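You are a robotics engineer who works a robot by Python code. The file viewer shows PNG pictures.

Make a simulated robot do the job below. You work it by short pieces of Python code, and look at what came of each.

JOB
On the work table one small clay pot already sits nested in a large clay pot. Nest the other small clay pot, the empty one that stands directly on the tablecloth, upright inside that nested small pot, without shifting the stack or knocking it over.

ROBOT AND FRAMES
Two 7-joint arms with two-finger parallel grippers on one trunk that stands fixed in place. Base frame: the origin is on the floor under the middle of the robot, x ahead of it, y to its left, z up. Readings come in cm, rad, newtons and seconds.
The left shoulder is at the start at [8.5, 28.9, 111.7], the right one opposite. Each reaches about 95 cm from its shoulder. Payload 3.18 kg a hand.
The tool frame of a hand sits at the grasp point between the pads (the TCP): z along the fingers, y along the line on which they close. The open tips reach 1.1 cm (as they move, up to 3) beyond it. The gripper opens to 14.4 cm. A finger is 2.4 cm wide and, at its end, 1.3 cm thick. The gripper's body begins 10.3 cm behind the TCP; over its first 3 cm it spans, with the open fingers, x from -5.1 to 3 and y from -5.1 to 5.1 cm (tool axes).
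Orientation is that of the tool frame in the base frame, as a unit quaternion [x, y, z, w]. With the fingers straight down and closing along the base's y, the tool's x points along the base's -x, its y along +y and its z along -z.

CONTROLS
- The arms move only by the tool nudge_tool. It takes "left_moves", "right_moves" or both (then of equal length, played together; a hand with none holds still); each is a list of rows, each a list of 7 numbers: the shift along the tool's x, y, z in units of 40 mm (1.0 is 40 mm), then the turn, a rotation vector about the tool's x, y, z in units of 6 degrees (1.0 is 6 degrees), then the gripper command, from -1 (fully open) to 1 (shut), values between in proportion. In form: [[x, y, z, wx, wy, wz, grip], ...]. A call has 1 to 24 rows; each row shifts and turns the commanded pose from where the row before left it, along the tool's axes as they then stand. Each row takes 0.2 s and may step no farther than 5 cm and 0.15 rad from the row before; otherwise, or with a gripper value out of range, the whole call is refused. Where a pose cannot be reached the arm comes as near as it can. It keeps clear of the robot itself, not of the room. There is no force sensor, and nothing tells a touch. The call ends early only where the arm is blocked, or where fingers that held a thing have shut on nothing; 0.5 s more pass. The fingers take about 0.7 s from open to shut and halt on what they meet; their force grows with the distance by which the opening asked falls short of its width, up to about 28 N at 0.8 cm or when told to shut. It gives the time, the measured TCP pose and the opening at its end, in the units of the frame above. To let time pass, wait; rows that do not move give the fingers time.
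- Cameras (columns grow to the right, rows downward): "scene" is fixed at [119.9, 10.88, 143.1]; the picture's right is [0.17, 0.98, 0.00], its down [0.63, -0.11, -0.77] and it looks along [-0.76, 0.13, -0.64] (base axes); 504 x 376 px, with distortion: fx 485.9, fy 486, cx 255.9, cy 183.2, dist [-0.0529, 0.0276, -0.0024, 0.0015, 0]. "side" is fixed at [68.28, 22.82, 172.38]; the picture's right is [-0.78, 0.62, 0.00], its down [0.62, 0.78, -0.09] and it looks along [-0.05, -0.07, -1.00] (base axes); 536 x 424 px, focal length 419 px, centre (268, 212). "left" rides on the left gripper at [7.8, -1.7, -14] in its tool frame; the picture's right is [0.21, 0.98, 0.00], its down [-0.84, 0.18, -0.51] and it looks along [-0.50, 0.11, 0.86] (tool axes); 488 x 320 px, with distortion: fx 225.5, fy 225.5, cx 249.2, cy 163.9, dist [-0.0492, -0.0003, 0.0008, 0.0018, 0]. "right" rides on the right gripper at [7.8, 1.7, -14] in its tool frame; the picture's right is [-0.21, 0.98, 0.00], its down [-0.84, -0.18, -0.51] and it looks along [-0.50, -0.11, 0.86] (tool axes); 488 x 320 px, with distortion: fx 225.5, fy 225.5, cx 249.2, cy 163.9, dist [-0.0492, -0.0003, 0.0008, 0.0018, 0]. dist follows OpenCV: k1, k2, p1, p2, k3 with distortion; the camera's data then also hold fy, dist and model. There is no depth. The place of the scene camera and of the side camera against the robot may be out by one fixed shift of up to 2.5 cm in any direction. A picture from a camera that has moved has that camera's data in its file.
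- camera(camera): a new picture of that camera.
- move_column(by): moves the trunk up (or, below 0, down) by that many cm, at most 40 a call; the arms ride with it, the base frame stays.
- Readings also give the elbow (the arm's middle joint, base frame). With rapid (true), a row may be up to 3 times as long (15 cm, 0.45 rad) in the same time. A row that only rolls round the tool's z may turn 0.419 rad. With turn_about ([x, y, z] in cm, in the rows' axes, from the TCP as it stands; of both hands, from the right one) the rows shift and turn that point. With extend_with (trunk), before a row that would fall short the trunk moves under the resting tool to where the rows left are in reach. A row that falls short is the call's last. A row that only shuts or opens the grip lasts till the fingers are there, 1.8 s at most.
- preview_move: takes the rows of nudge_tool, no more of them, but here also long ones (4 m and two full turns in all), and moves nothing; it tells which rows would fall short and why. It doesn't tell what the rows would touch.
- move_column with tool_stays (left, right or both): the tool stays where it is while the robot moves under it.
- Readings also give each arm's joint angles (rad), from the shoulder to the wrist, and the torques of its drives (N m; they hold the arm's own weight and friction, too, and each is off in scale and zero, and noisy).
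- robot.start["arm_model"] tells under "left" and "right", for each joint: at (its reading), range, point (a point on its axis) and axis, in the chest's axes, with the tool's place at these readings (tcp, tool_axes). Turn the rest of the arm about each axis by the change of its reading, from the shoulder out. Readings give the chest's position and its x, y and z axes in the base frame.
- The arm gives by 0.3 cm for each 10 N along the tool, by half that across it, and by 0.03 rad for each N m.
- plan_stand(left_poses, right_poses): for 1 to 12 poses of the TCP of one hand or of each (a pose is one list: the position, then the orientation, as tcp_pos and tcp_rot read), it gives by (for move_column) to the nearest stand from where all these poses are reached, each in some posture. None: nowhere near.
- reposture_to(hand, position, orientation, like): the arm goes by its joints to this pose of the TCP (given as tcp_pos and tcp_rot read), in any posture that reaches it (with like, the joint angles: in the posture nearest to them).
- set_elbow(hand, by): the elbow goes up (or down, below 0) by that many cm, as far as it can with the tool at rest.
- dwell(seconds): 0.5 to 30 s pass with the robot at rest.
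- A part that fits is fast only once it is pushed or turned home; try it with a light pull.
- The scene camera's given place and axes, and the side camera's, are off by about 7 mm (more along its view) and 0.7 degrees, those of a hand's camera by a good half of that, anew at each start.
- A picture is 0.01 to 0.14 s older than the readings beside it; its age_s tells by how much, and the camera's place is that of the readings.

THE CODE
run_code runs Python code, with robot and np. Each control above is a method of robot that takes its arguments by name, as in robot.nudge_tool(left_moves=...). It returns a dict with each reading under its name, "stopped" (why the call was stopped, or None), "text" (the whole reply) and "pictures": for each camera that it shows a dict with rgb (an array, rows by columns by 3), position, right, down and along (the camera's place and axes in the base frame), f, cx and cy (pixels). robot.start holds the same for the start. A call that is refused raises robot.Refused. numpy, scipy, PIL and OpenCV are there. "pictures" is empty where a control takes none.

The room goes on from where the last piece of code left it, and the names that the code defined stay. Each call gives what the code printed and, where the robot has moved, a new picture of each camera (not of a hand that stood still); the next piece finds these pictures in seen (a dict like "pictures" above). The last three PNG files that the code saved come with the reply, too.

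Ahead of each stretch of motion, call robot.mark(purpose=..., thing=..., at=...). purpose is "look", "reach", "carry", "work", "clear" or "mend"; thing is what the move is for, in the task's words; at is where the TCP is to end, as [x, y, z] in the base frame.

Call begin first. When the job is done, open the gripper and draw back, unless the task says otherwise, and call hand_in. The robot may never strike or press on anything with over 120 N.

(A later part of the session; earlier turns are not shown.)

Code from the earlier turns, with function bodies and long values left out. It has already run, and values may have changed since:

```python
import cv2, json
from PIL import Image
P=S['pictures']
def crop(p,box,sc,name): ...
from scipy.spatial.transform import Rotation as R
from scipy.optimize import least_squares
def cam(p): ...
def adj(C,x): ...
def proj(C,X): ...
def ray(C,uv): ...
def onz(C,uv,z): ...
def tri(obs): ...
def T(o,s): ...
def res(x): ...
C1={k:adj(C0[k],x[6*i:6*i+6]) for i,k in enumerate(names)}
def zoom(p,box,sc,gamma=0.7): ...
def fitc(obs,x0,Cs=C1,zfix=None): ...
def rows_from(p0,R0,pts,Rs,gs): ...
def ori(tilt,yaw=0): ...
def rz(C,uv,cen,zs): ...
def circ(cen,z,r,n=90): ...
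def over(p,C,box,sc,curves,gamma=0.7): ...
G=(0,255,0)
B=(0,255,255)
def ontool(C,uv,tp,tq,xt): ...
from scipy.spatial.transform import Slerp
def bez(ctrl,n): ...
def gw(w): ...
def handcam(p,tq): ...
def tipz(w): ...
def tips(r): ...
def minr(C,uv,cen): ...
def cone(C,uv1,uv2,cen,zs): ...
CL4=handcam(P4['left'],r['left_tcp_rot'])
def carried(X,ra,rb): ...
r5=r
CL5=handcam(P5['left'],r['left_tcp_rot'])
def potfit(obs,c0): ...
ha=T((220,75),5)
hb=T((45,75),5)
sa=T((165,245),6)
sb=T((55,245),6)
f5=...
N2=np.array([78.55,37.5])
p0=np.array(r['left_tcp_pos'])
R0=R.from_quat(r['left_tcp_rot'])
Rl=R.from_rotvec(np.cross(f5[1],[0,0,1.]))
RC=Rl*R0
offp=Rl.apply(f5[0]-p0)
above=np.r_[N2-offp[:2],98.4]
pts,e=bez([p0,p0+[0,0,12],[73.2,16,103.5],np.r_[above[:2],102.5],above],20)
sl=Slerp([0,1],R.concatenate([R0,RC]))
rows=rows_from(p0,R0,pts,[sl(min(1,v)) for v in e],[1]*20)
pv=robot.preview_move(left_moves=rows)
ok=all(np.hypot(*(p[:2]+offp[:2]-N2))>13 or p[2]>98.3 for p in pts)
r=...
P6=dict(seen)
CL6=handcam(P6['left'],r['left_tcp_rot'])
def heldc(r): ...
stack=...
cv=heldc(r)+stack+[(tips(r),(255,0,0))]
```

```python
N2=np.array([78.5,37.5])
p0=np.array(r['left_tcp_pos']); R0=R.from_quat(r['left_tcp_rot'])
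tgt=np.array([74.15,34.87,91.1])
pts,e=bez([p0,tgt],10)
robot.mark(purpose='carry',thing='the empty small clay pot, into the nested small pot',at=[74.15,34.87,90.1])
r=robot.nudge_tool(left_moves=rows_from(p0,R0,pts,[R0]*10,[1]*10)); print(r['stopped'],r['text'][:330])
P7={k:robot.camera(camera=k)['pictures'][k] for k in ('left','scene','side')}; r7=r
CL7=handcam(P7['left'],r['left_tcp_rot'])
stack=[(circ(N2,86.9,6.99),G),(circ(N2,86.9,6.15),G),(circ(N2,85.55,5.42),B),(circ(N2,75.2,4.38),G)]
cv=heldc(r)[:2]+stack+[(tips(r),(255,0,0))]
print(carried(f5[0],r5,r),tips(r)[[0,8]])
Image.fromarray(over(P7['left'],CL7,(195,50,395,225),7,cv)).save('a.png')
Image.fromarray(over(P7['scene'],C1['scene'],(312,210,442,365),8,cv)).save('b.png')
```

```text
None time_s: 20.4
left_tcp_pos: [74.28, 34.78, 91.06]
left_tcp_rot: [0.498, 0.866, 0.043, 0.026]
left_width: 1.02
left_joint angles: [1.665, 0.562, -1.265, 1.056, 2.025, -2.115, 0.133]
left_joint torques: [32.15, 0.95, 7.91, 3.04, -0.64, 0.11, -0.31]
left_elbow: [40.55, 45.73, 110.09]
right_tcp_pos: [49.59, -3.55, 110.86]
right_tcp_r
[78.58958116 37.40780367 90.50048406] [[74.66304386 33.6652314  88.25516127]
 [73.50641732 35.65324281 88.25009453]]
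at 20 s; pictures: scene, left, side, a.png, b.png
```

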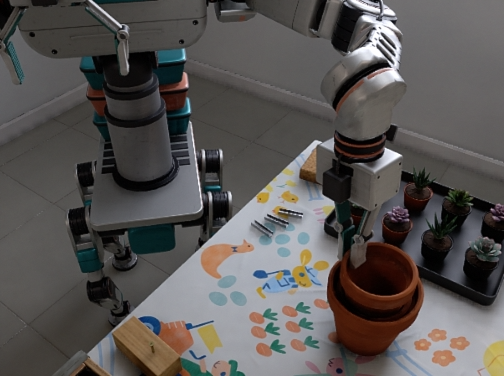

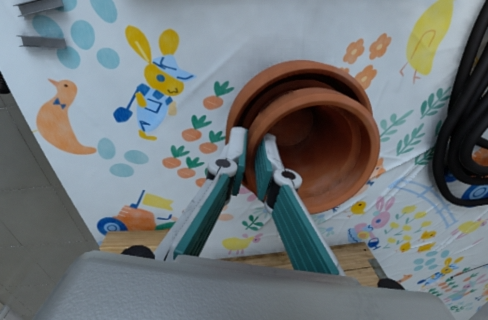

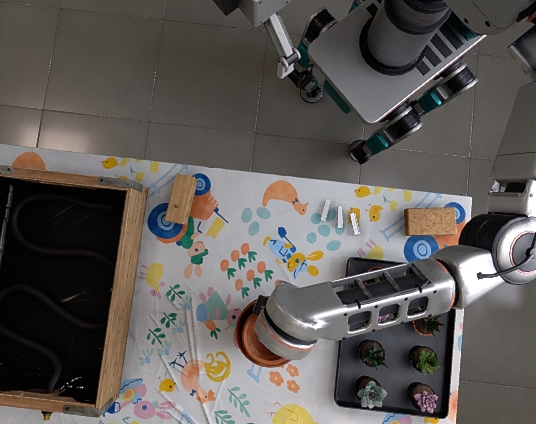

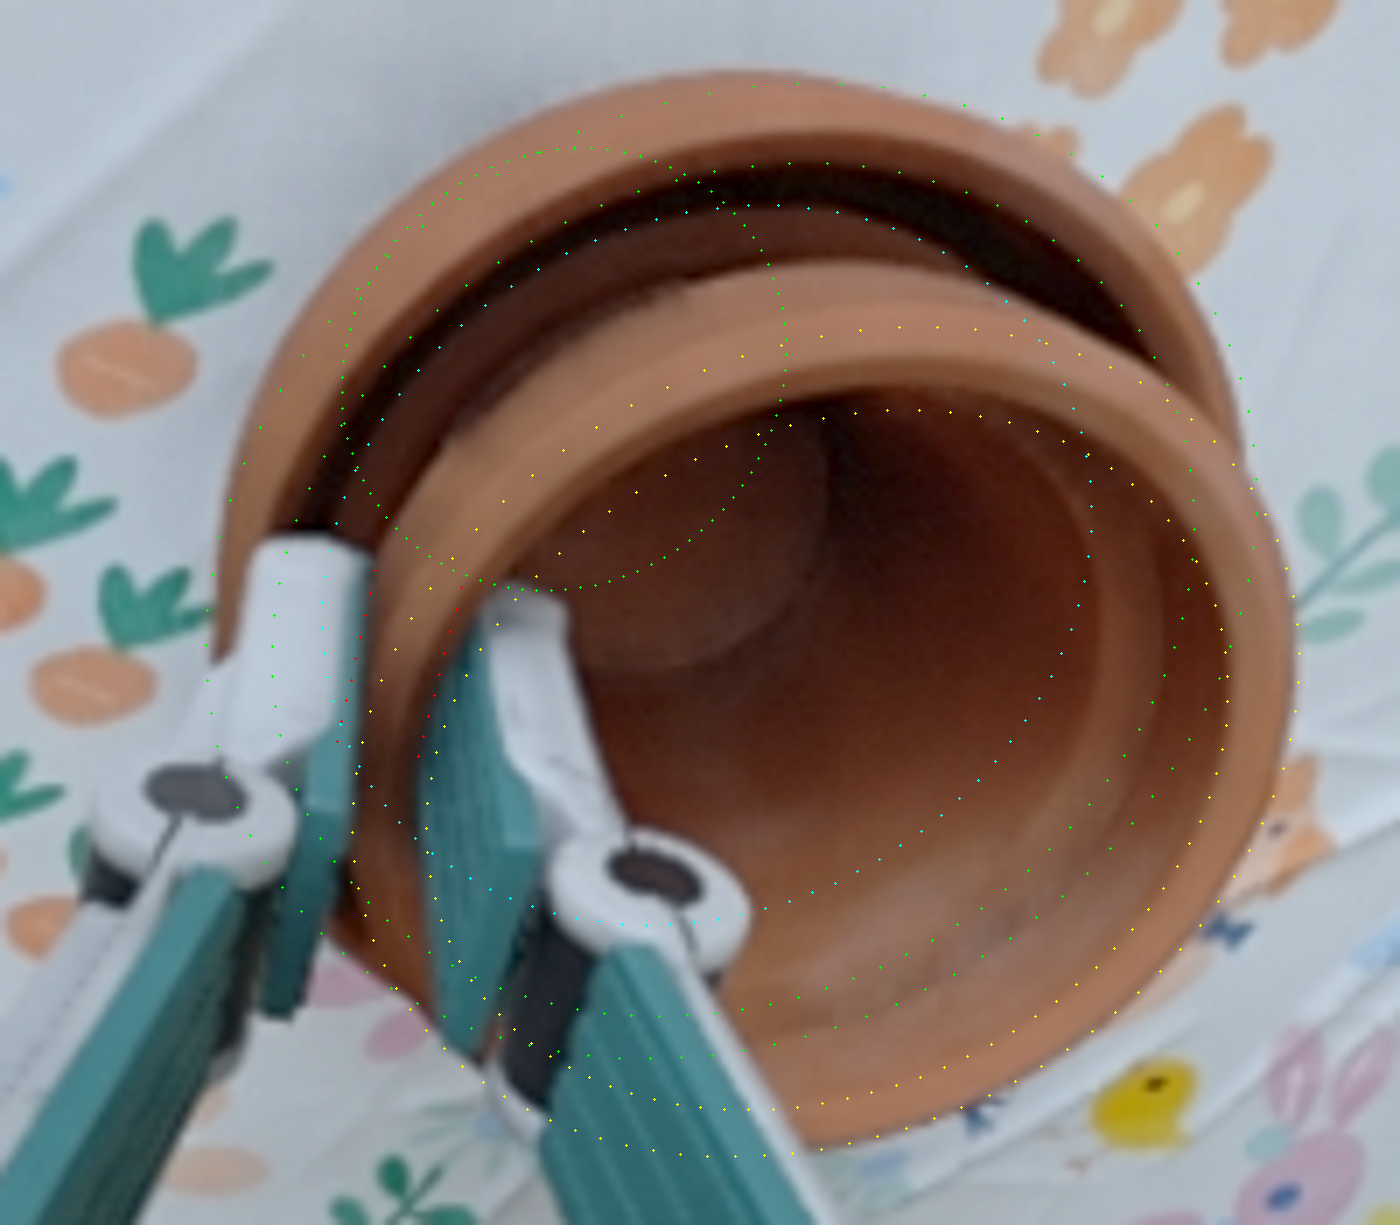

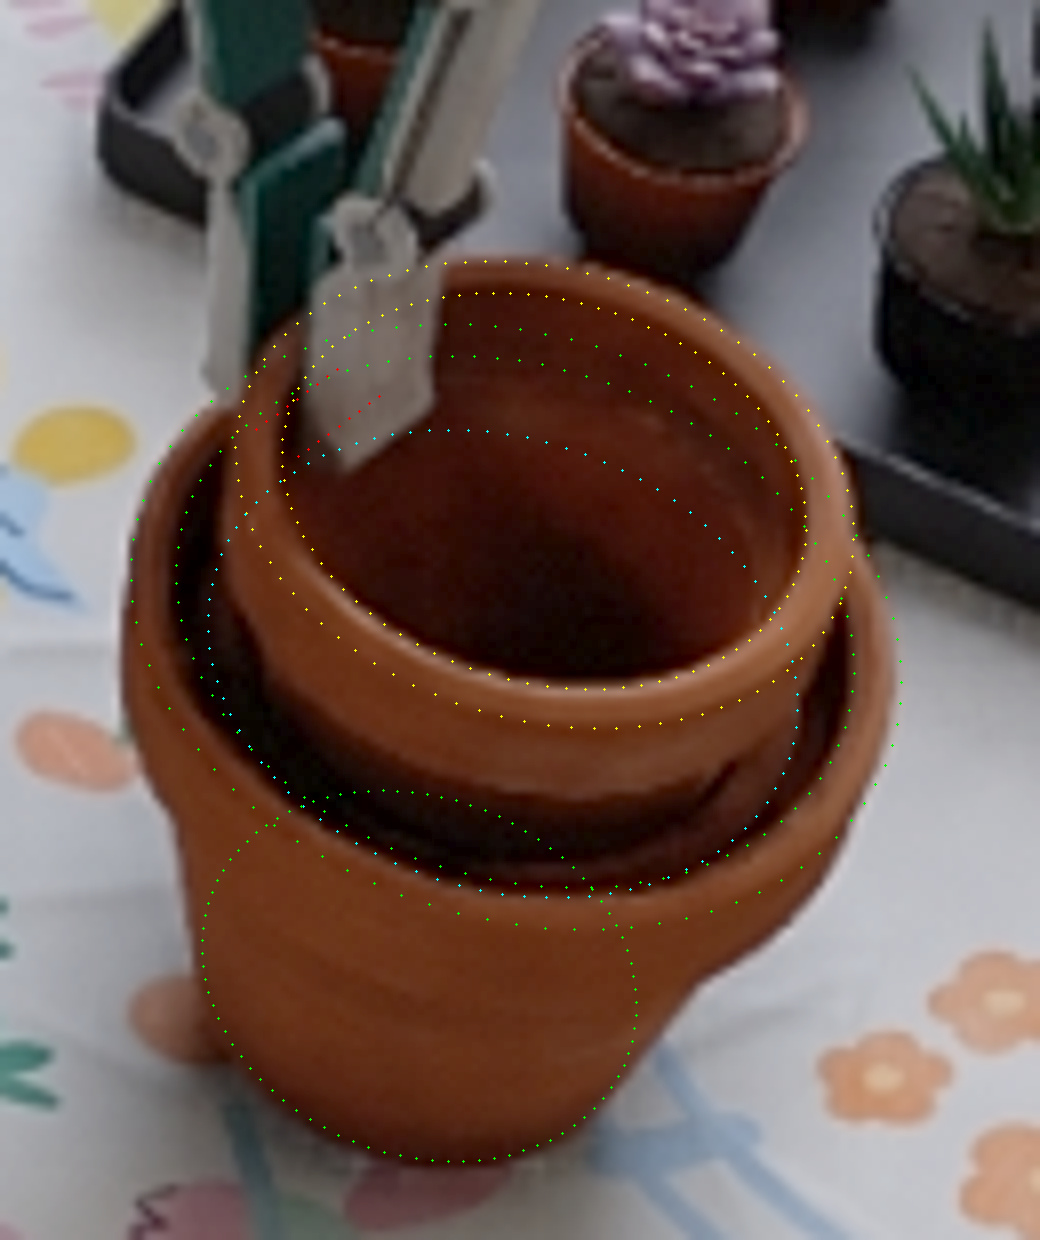

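```python
p0=np.array(r['left_tcp_pos']); R0=R.from_quat(r['left_tcp_rot'])
tgt=p0+[-0.1,0.08,-0.98]
pts,e=bez([p0,tgt],4)
robot.mark(purpose='carry',thing='the empty small clay pot, into the nested small pot',at=[float(v) for v in tgt])
r=robot.nudge_tool(left_moves=rows_from(p0,R0,pts,[R0]*4,[1]*4)); print(r['stopped'],r['text'][:330])
P8={k:robot.camera(camera=k)['pictures'][k] for k in ('left','scene','side')}; r8=r
CL8=handcam(P8['left'],r['left_tcp_rot'])
cv=heldc(r)[:2]+stack+[(tips(r),(255,0,0))]
print(carried(f5[0],r5,r),tips(r)[[0,8]])
Image.fromarray(over(P8['left'],CL8,(195,50,395,225),7,cv)).save('a.png')
Image.fromarray(over(P8['scene'],C1['scene'],(312,210,442,365),8,cv)).save('b.png')
```

```text
None time_s: 21.4
left_tcp_pos: [73.9, 34.78, 90.4]
left_tcp_rot: [0.499, 0.865, 0.041, 0.027]
left_width: 1.02
left_joint angles: [1.651, 0.565, -1.262, 1.059, 2.012, -2.101, 0.124]
left_joint torques: [28.27, 1.63, 5.71, 1.67, -1.15, -0.35, -0.22]
left_elbow: [41.04, 45.82, 109.54]
right_tcp_pos: [49.52, -3.59, 110.9]
right_tcp_rot
[78.21706039 37.39277282 89.82789178] [[74.27894798 33.65200812 87.5998956 ]
 [73.12812428 35.64334617 87.58656914]]
at 21 s; pictures: scene, left, side, a.png, b.png
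```

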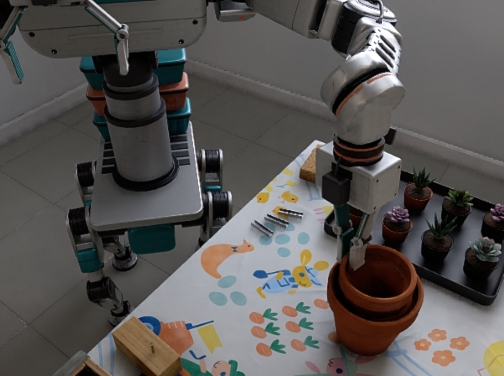

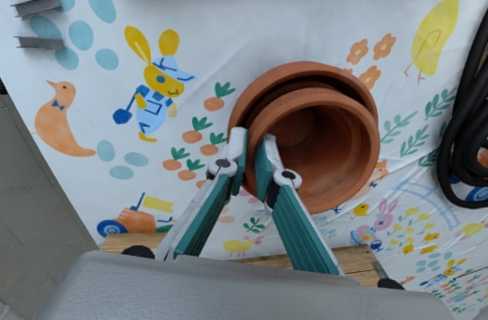

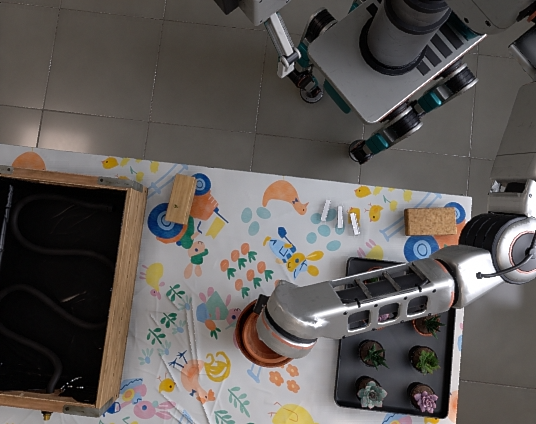

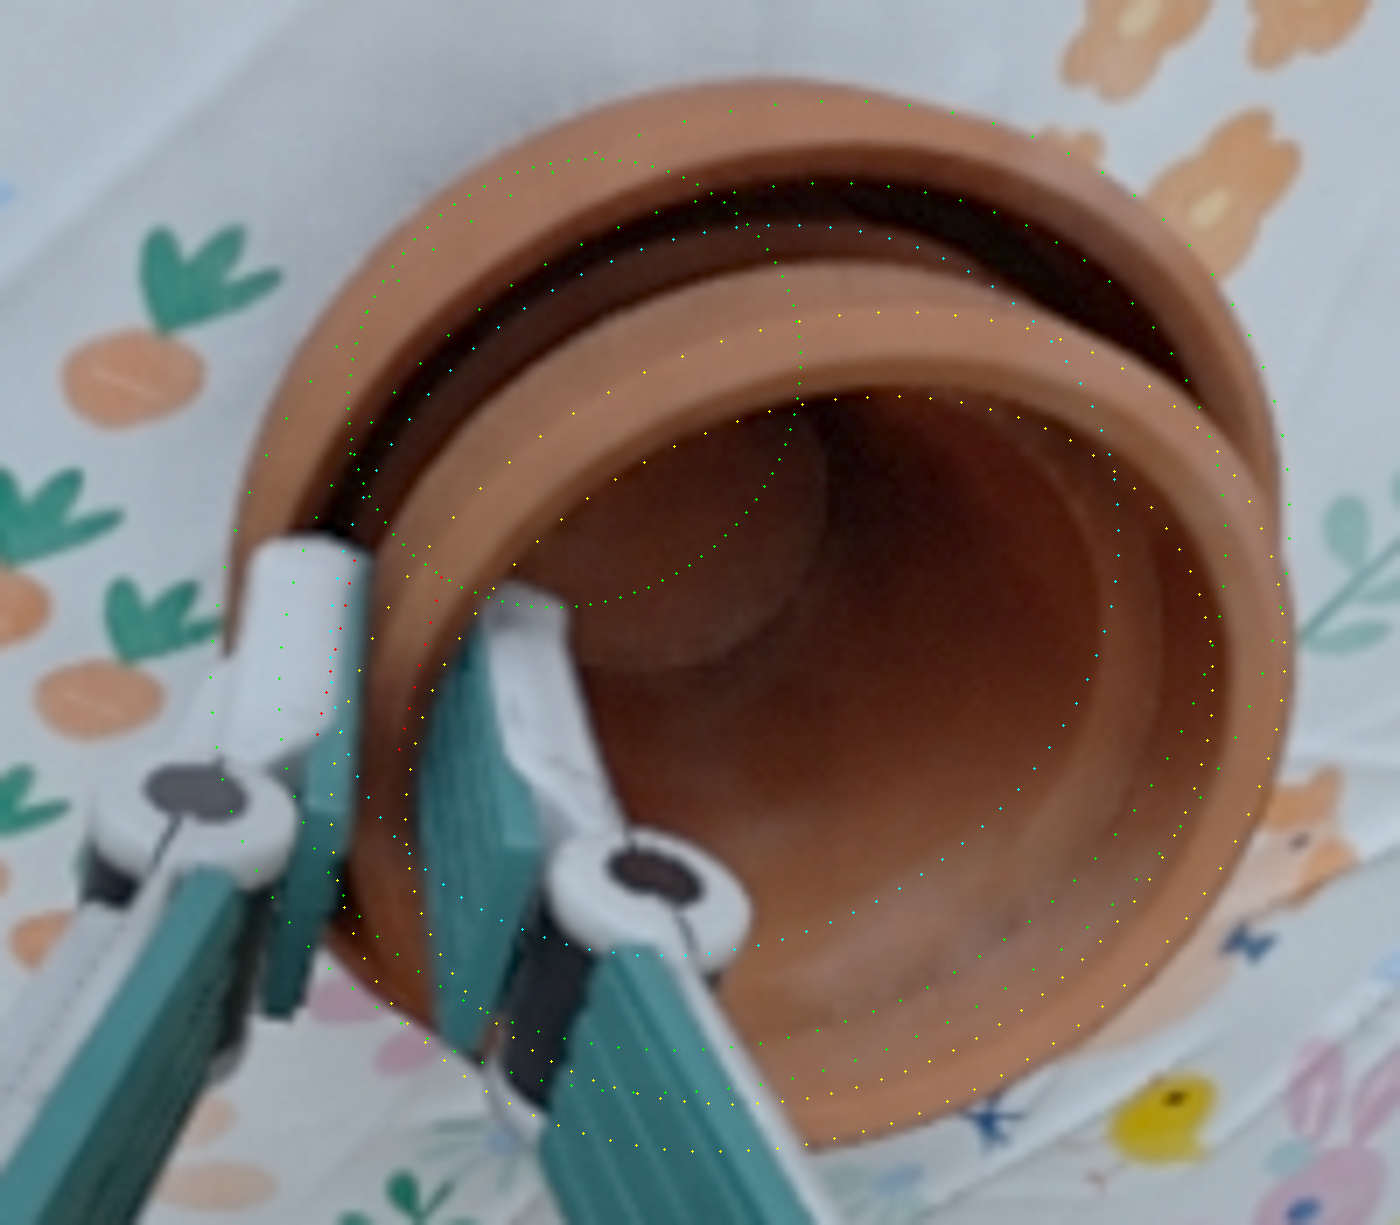

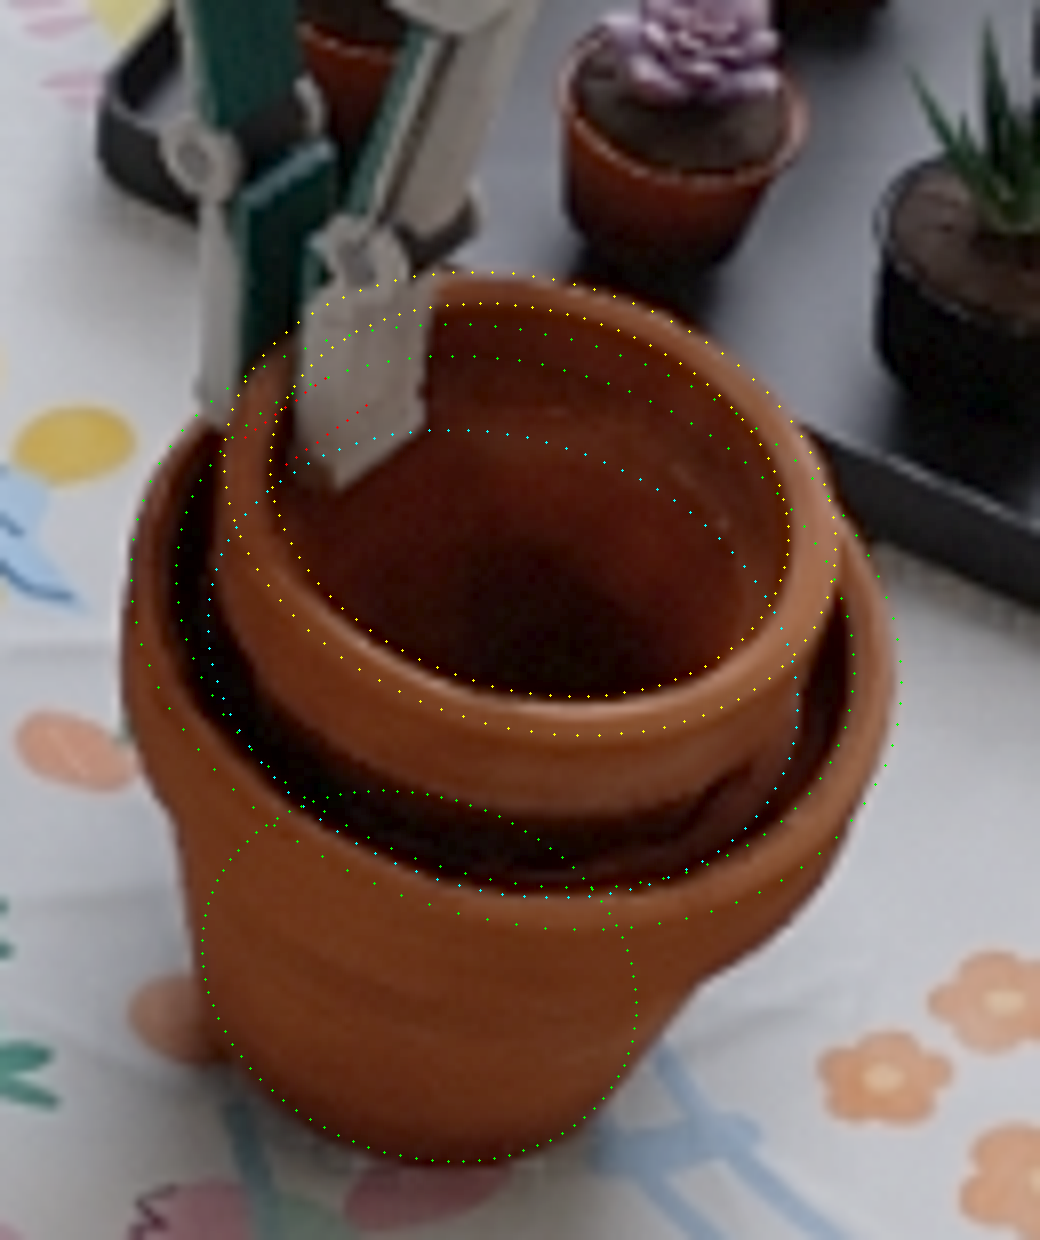

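```python
p0=np.array(r['left_tcp_pos']); R0=R.from_quat(r['left_tcp_rot']); zc=R0.apply([0,0,1])
p1=p0+[0,0,0.42]; end=np.array([66.5,33.0,103.0])
pts,e=bez([p1,p1-7*zc,p1-11*zc,end],12)
print(np.round(pts,1))
allp=[p1,p1]+list(pts)
gs=[1,gw(2.0),gw(2.0),gw(2.0)]+[gw(3.2)]*2+[gw(4.5)]*8
rows=rows_from(p0,R0,allp,[R0]*len(allp),gs)
rows[1]=[0,0,0,0,0,0,gw(2.0)]
pv=robot.preview_move(left_moves=rows); print(pv['text'])
if 'every row' in pv['text']:
    robot.mark(purpose='clear',thing='the small clay pot, now nested',at=[float(v) for v in end])
    r=robot.nudge_tool(left_moves=rows); print(r['stopped'],r['text'][:330])
P9={k:robot.camera(camera=k)['pictures'][k] for k in ('left','scene','side')}; r9=r
CL9=handcam(P9['left'],r['left_tcp_rot'])
cv=stack+[(circ(N2,89.2,5.41),(255,255,0)),(circ(N2,89.2,4.59),(255,255,0))]
Image.fromarray(over(P9['left'],CL9,(270,40,470,225),6,cv)).save('a.png')
Image.fromarray(np.hstack([over(P['scene'],C1['scene'],(318,235,434,364),7,stack),over(P9['scene'],C1['scene'],(318,235,434,364),7,cv)])).save('b.png')
Image.fromarray(np.hstack([over(P['side'],C1['side'],(225,286,315,376),8,stack),over(P9['side'],C1['side'],(225,286,315,376),8,cv)])).save('c.png')
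```

```text
[[ 73.9  34.8  91.1]
 [ 73.8  34.7  91.9]
 [ 73.7  34.7  93.1]
 [ 73.5  34.6  94.8]
 [ 73.2  34.5  96.7]
 [ 72.6  34.3  98.6]
 [ 71.5  34.1 100.4]
 [ 70.1  33.8 101.7]
 [ 68.7  33.4 102.4]
 [ 67.5  33.2 102.8]
 [ 66.8  33.1 102.9]
 [ 66.5  33.  103. ]]
every row is in reach
None time_s: 24.7
left_tcp_pos: [66.58, 33.19, 102.76]
left_tcp_rot: [0.499, 0.865, 0.044, 0.027]
left_width: 4.49
left_joint angles: [1.906, 0.7, -1.381, 1.372, 2.412, -2.34, 0.487]
left_joint torques: [25.31, -1.17, 6.89, -0.37, -0.1, 0.04, -0.22]
left_elbow: [37.84, 50.23, 116.96]
right_tcp_pos: [49.54, -3.58, 110.88]
right_tcp_ro
at 25 s; pictures: scene, left, side, a.png, b.png, c.png
```

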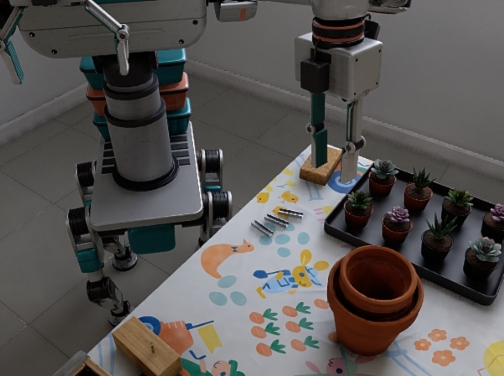

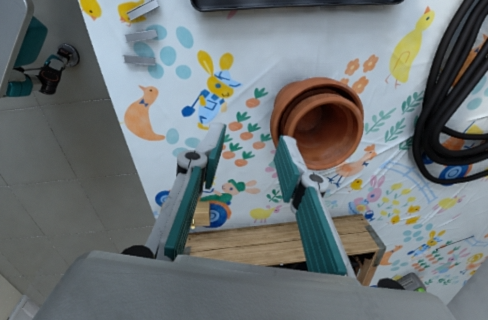

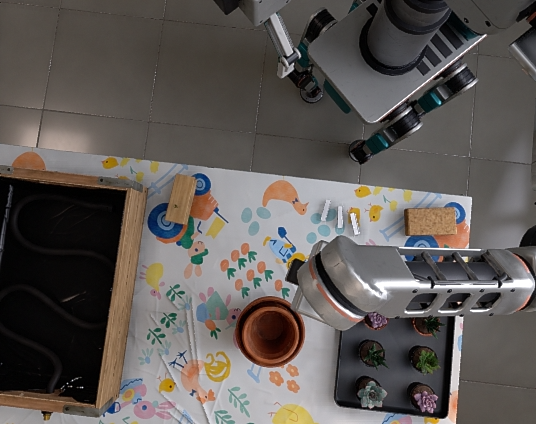

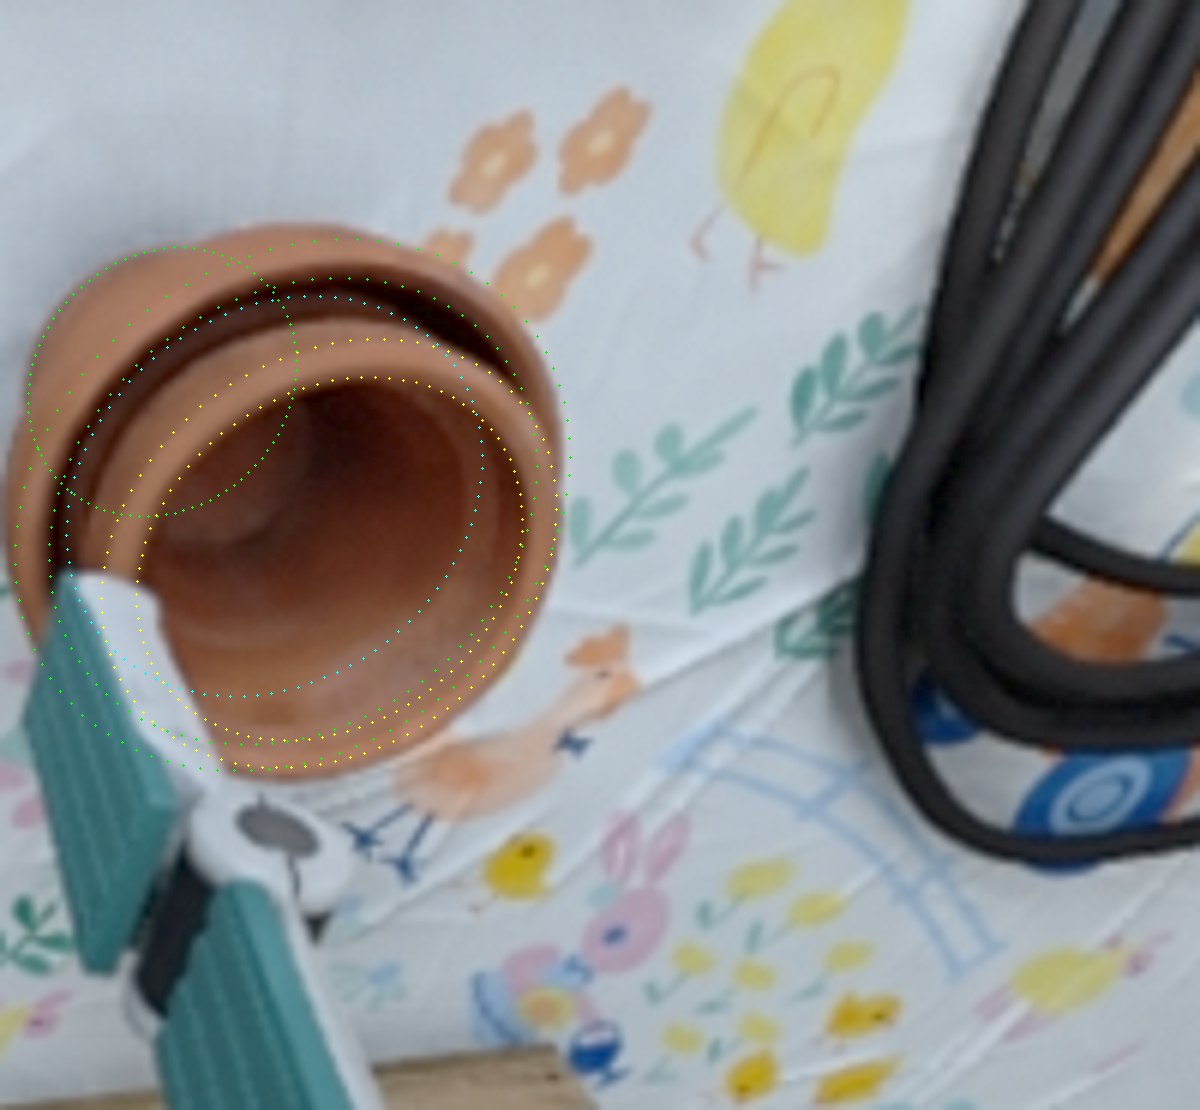

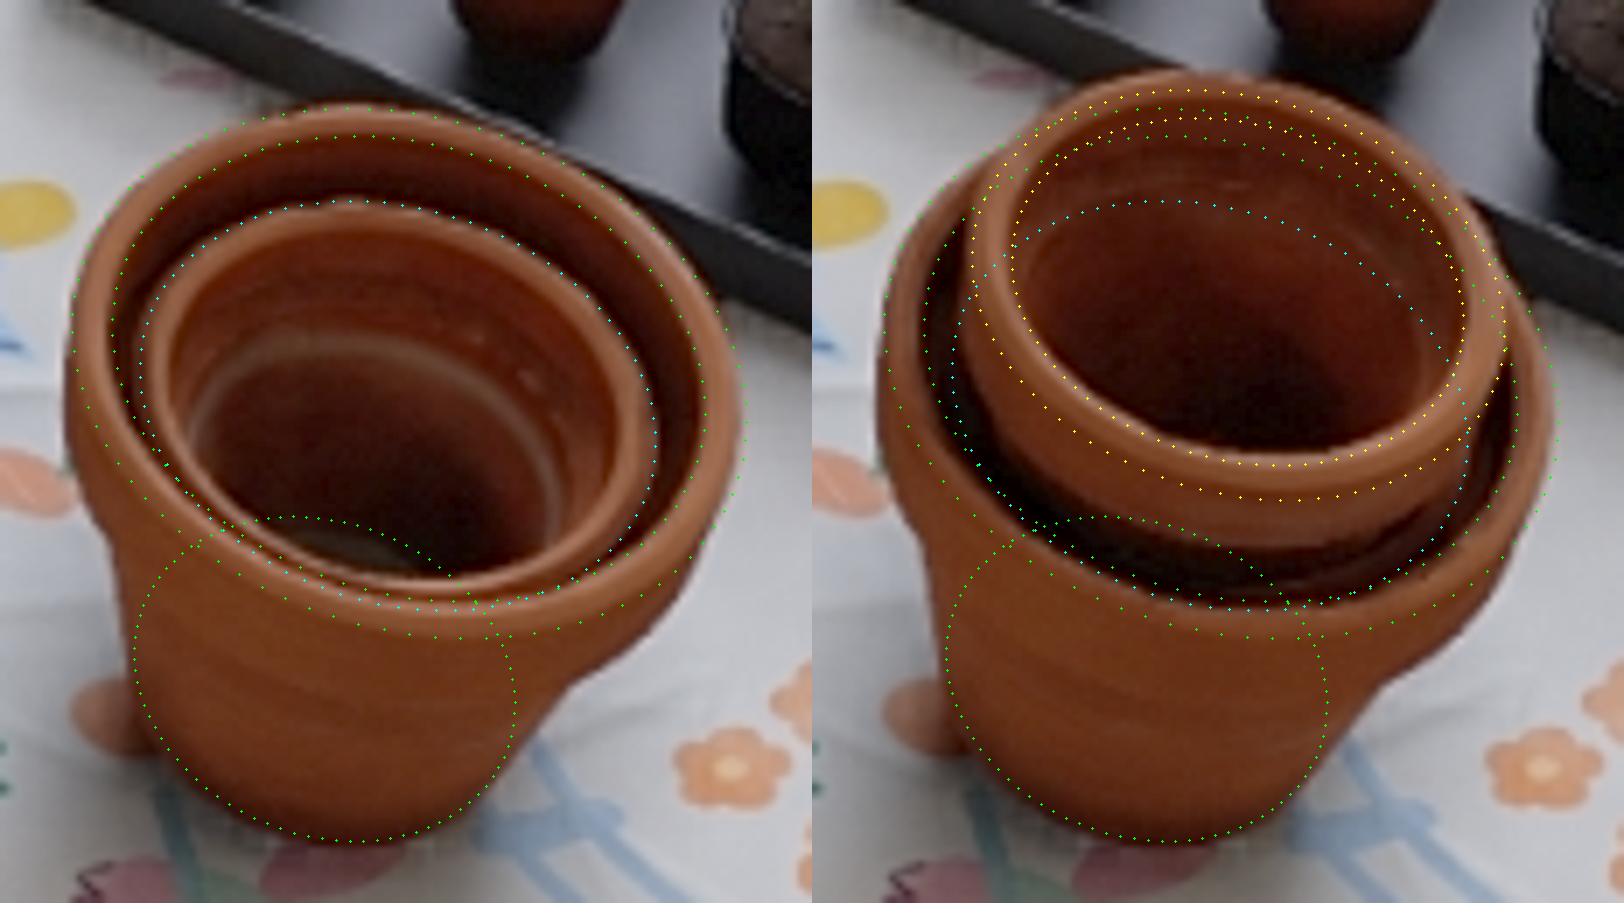

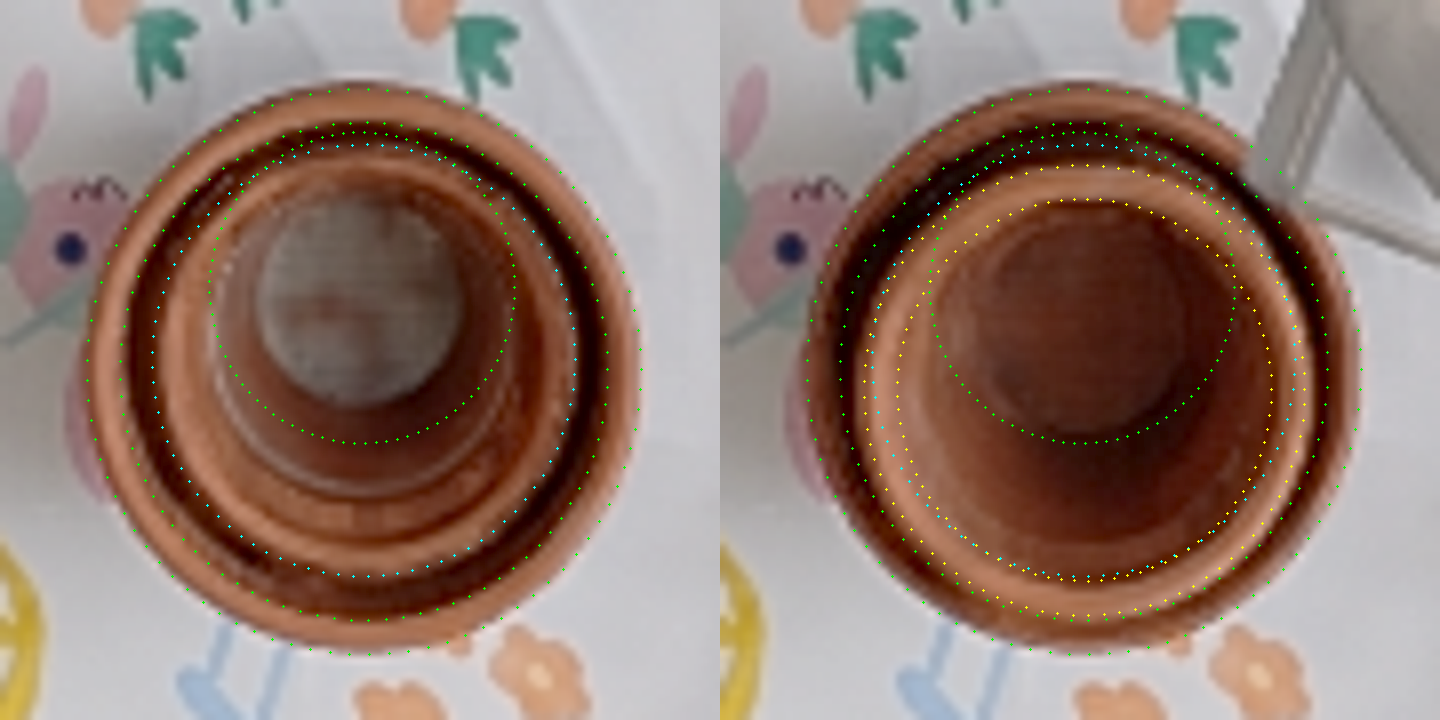

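```python
sf=T((318-116,235),7); df=T((225-90,286),8); hf=T((270,40),6)
print(potfit([(C1['scene'],[sf(*p) for p in [(972,240),(1010,150),(1090,92),(1200,71),(1330,100),(1440,180),(1503,310),(1280,453),(1130,420),(1410,420)]],'lip'),
 (C1['side'],[df(*p) for p in [(1085,166),(1310,395),(1085,622),(862,395)]],'lip'),
 (CL9,[hf(*p) for p in [(560,530),(530,630),(450,725),(290,780),(380,380),(220,445)]],'lip')],[78.5,37.5,89.7]))
def shift(k,box):
    g=lambda p:cv2.cvtColor(p[k]['rgb'][box[1]:box[3],box[0]:box[2]],cv2.COLOR_RGB2GRAY).astype(np.float32)
    w=np.eye(2,3,dtype=np.float32); cv2.findTransformECC(g(P),g(P9),w,cv2.MOTION_TRANSLATION); return np.round(w[:,2],2)
for n,k,box in [('large pot','scene',(326,325,420,362)),('block','side',(160,170,198,228)),('clips','side',(315,195,365,235)),('tray','side',(330,335,460,420)),('crate','side',(0,165,150,420))]: print(n,shift(k,box),'px')
```

```text
(array([78.49, 37.47, 89.5 ]), array([0.012, 0.007, 1.   ]), array([ 0.01, -0.05, -0.  ,  0.07,  0.05, -0.06, -0.06,  0.01, -0.13,
       -0.03,  0.  ,  0.11,  0.1 ,  0.02, -0.05, -0.01,  0.1 ,  0.06,
       -0.07, -0.04]))
large pot [ 0.13 -0.06] px
block [ 0.64 -0.36] px
clips [-0.   -0.05] px
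tray [-0.02  0.02] px
crate [ 0.01 -0.03] px
at 25 s; pictures: none, as the robot has not moved
```

Request:
hand_in()

```text
Handed in.
```

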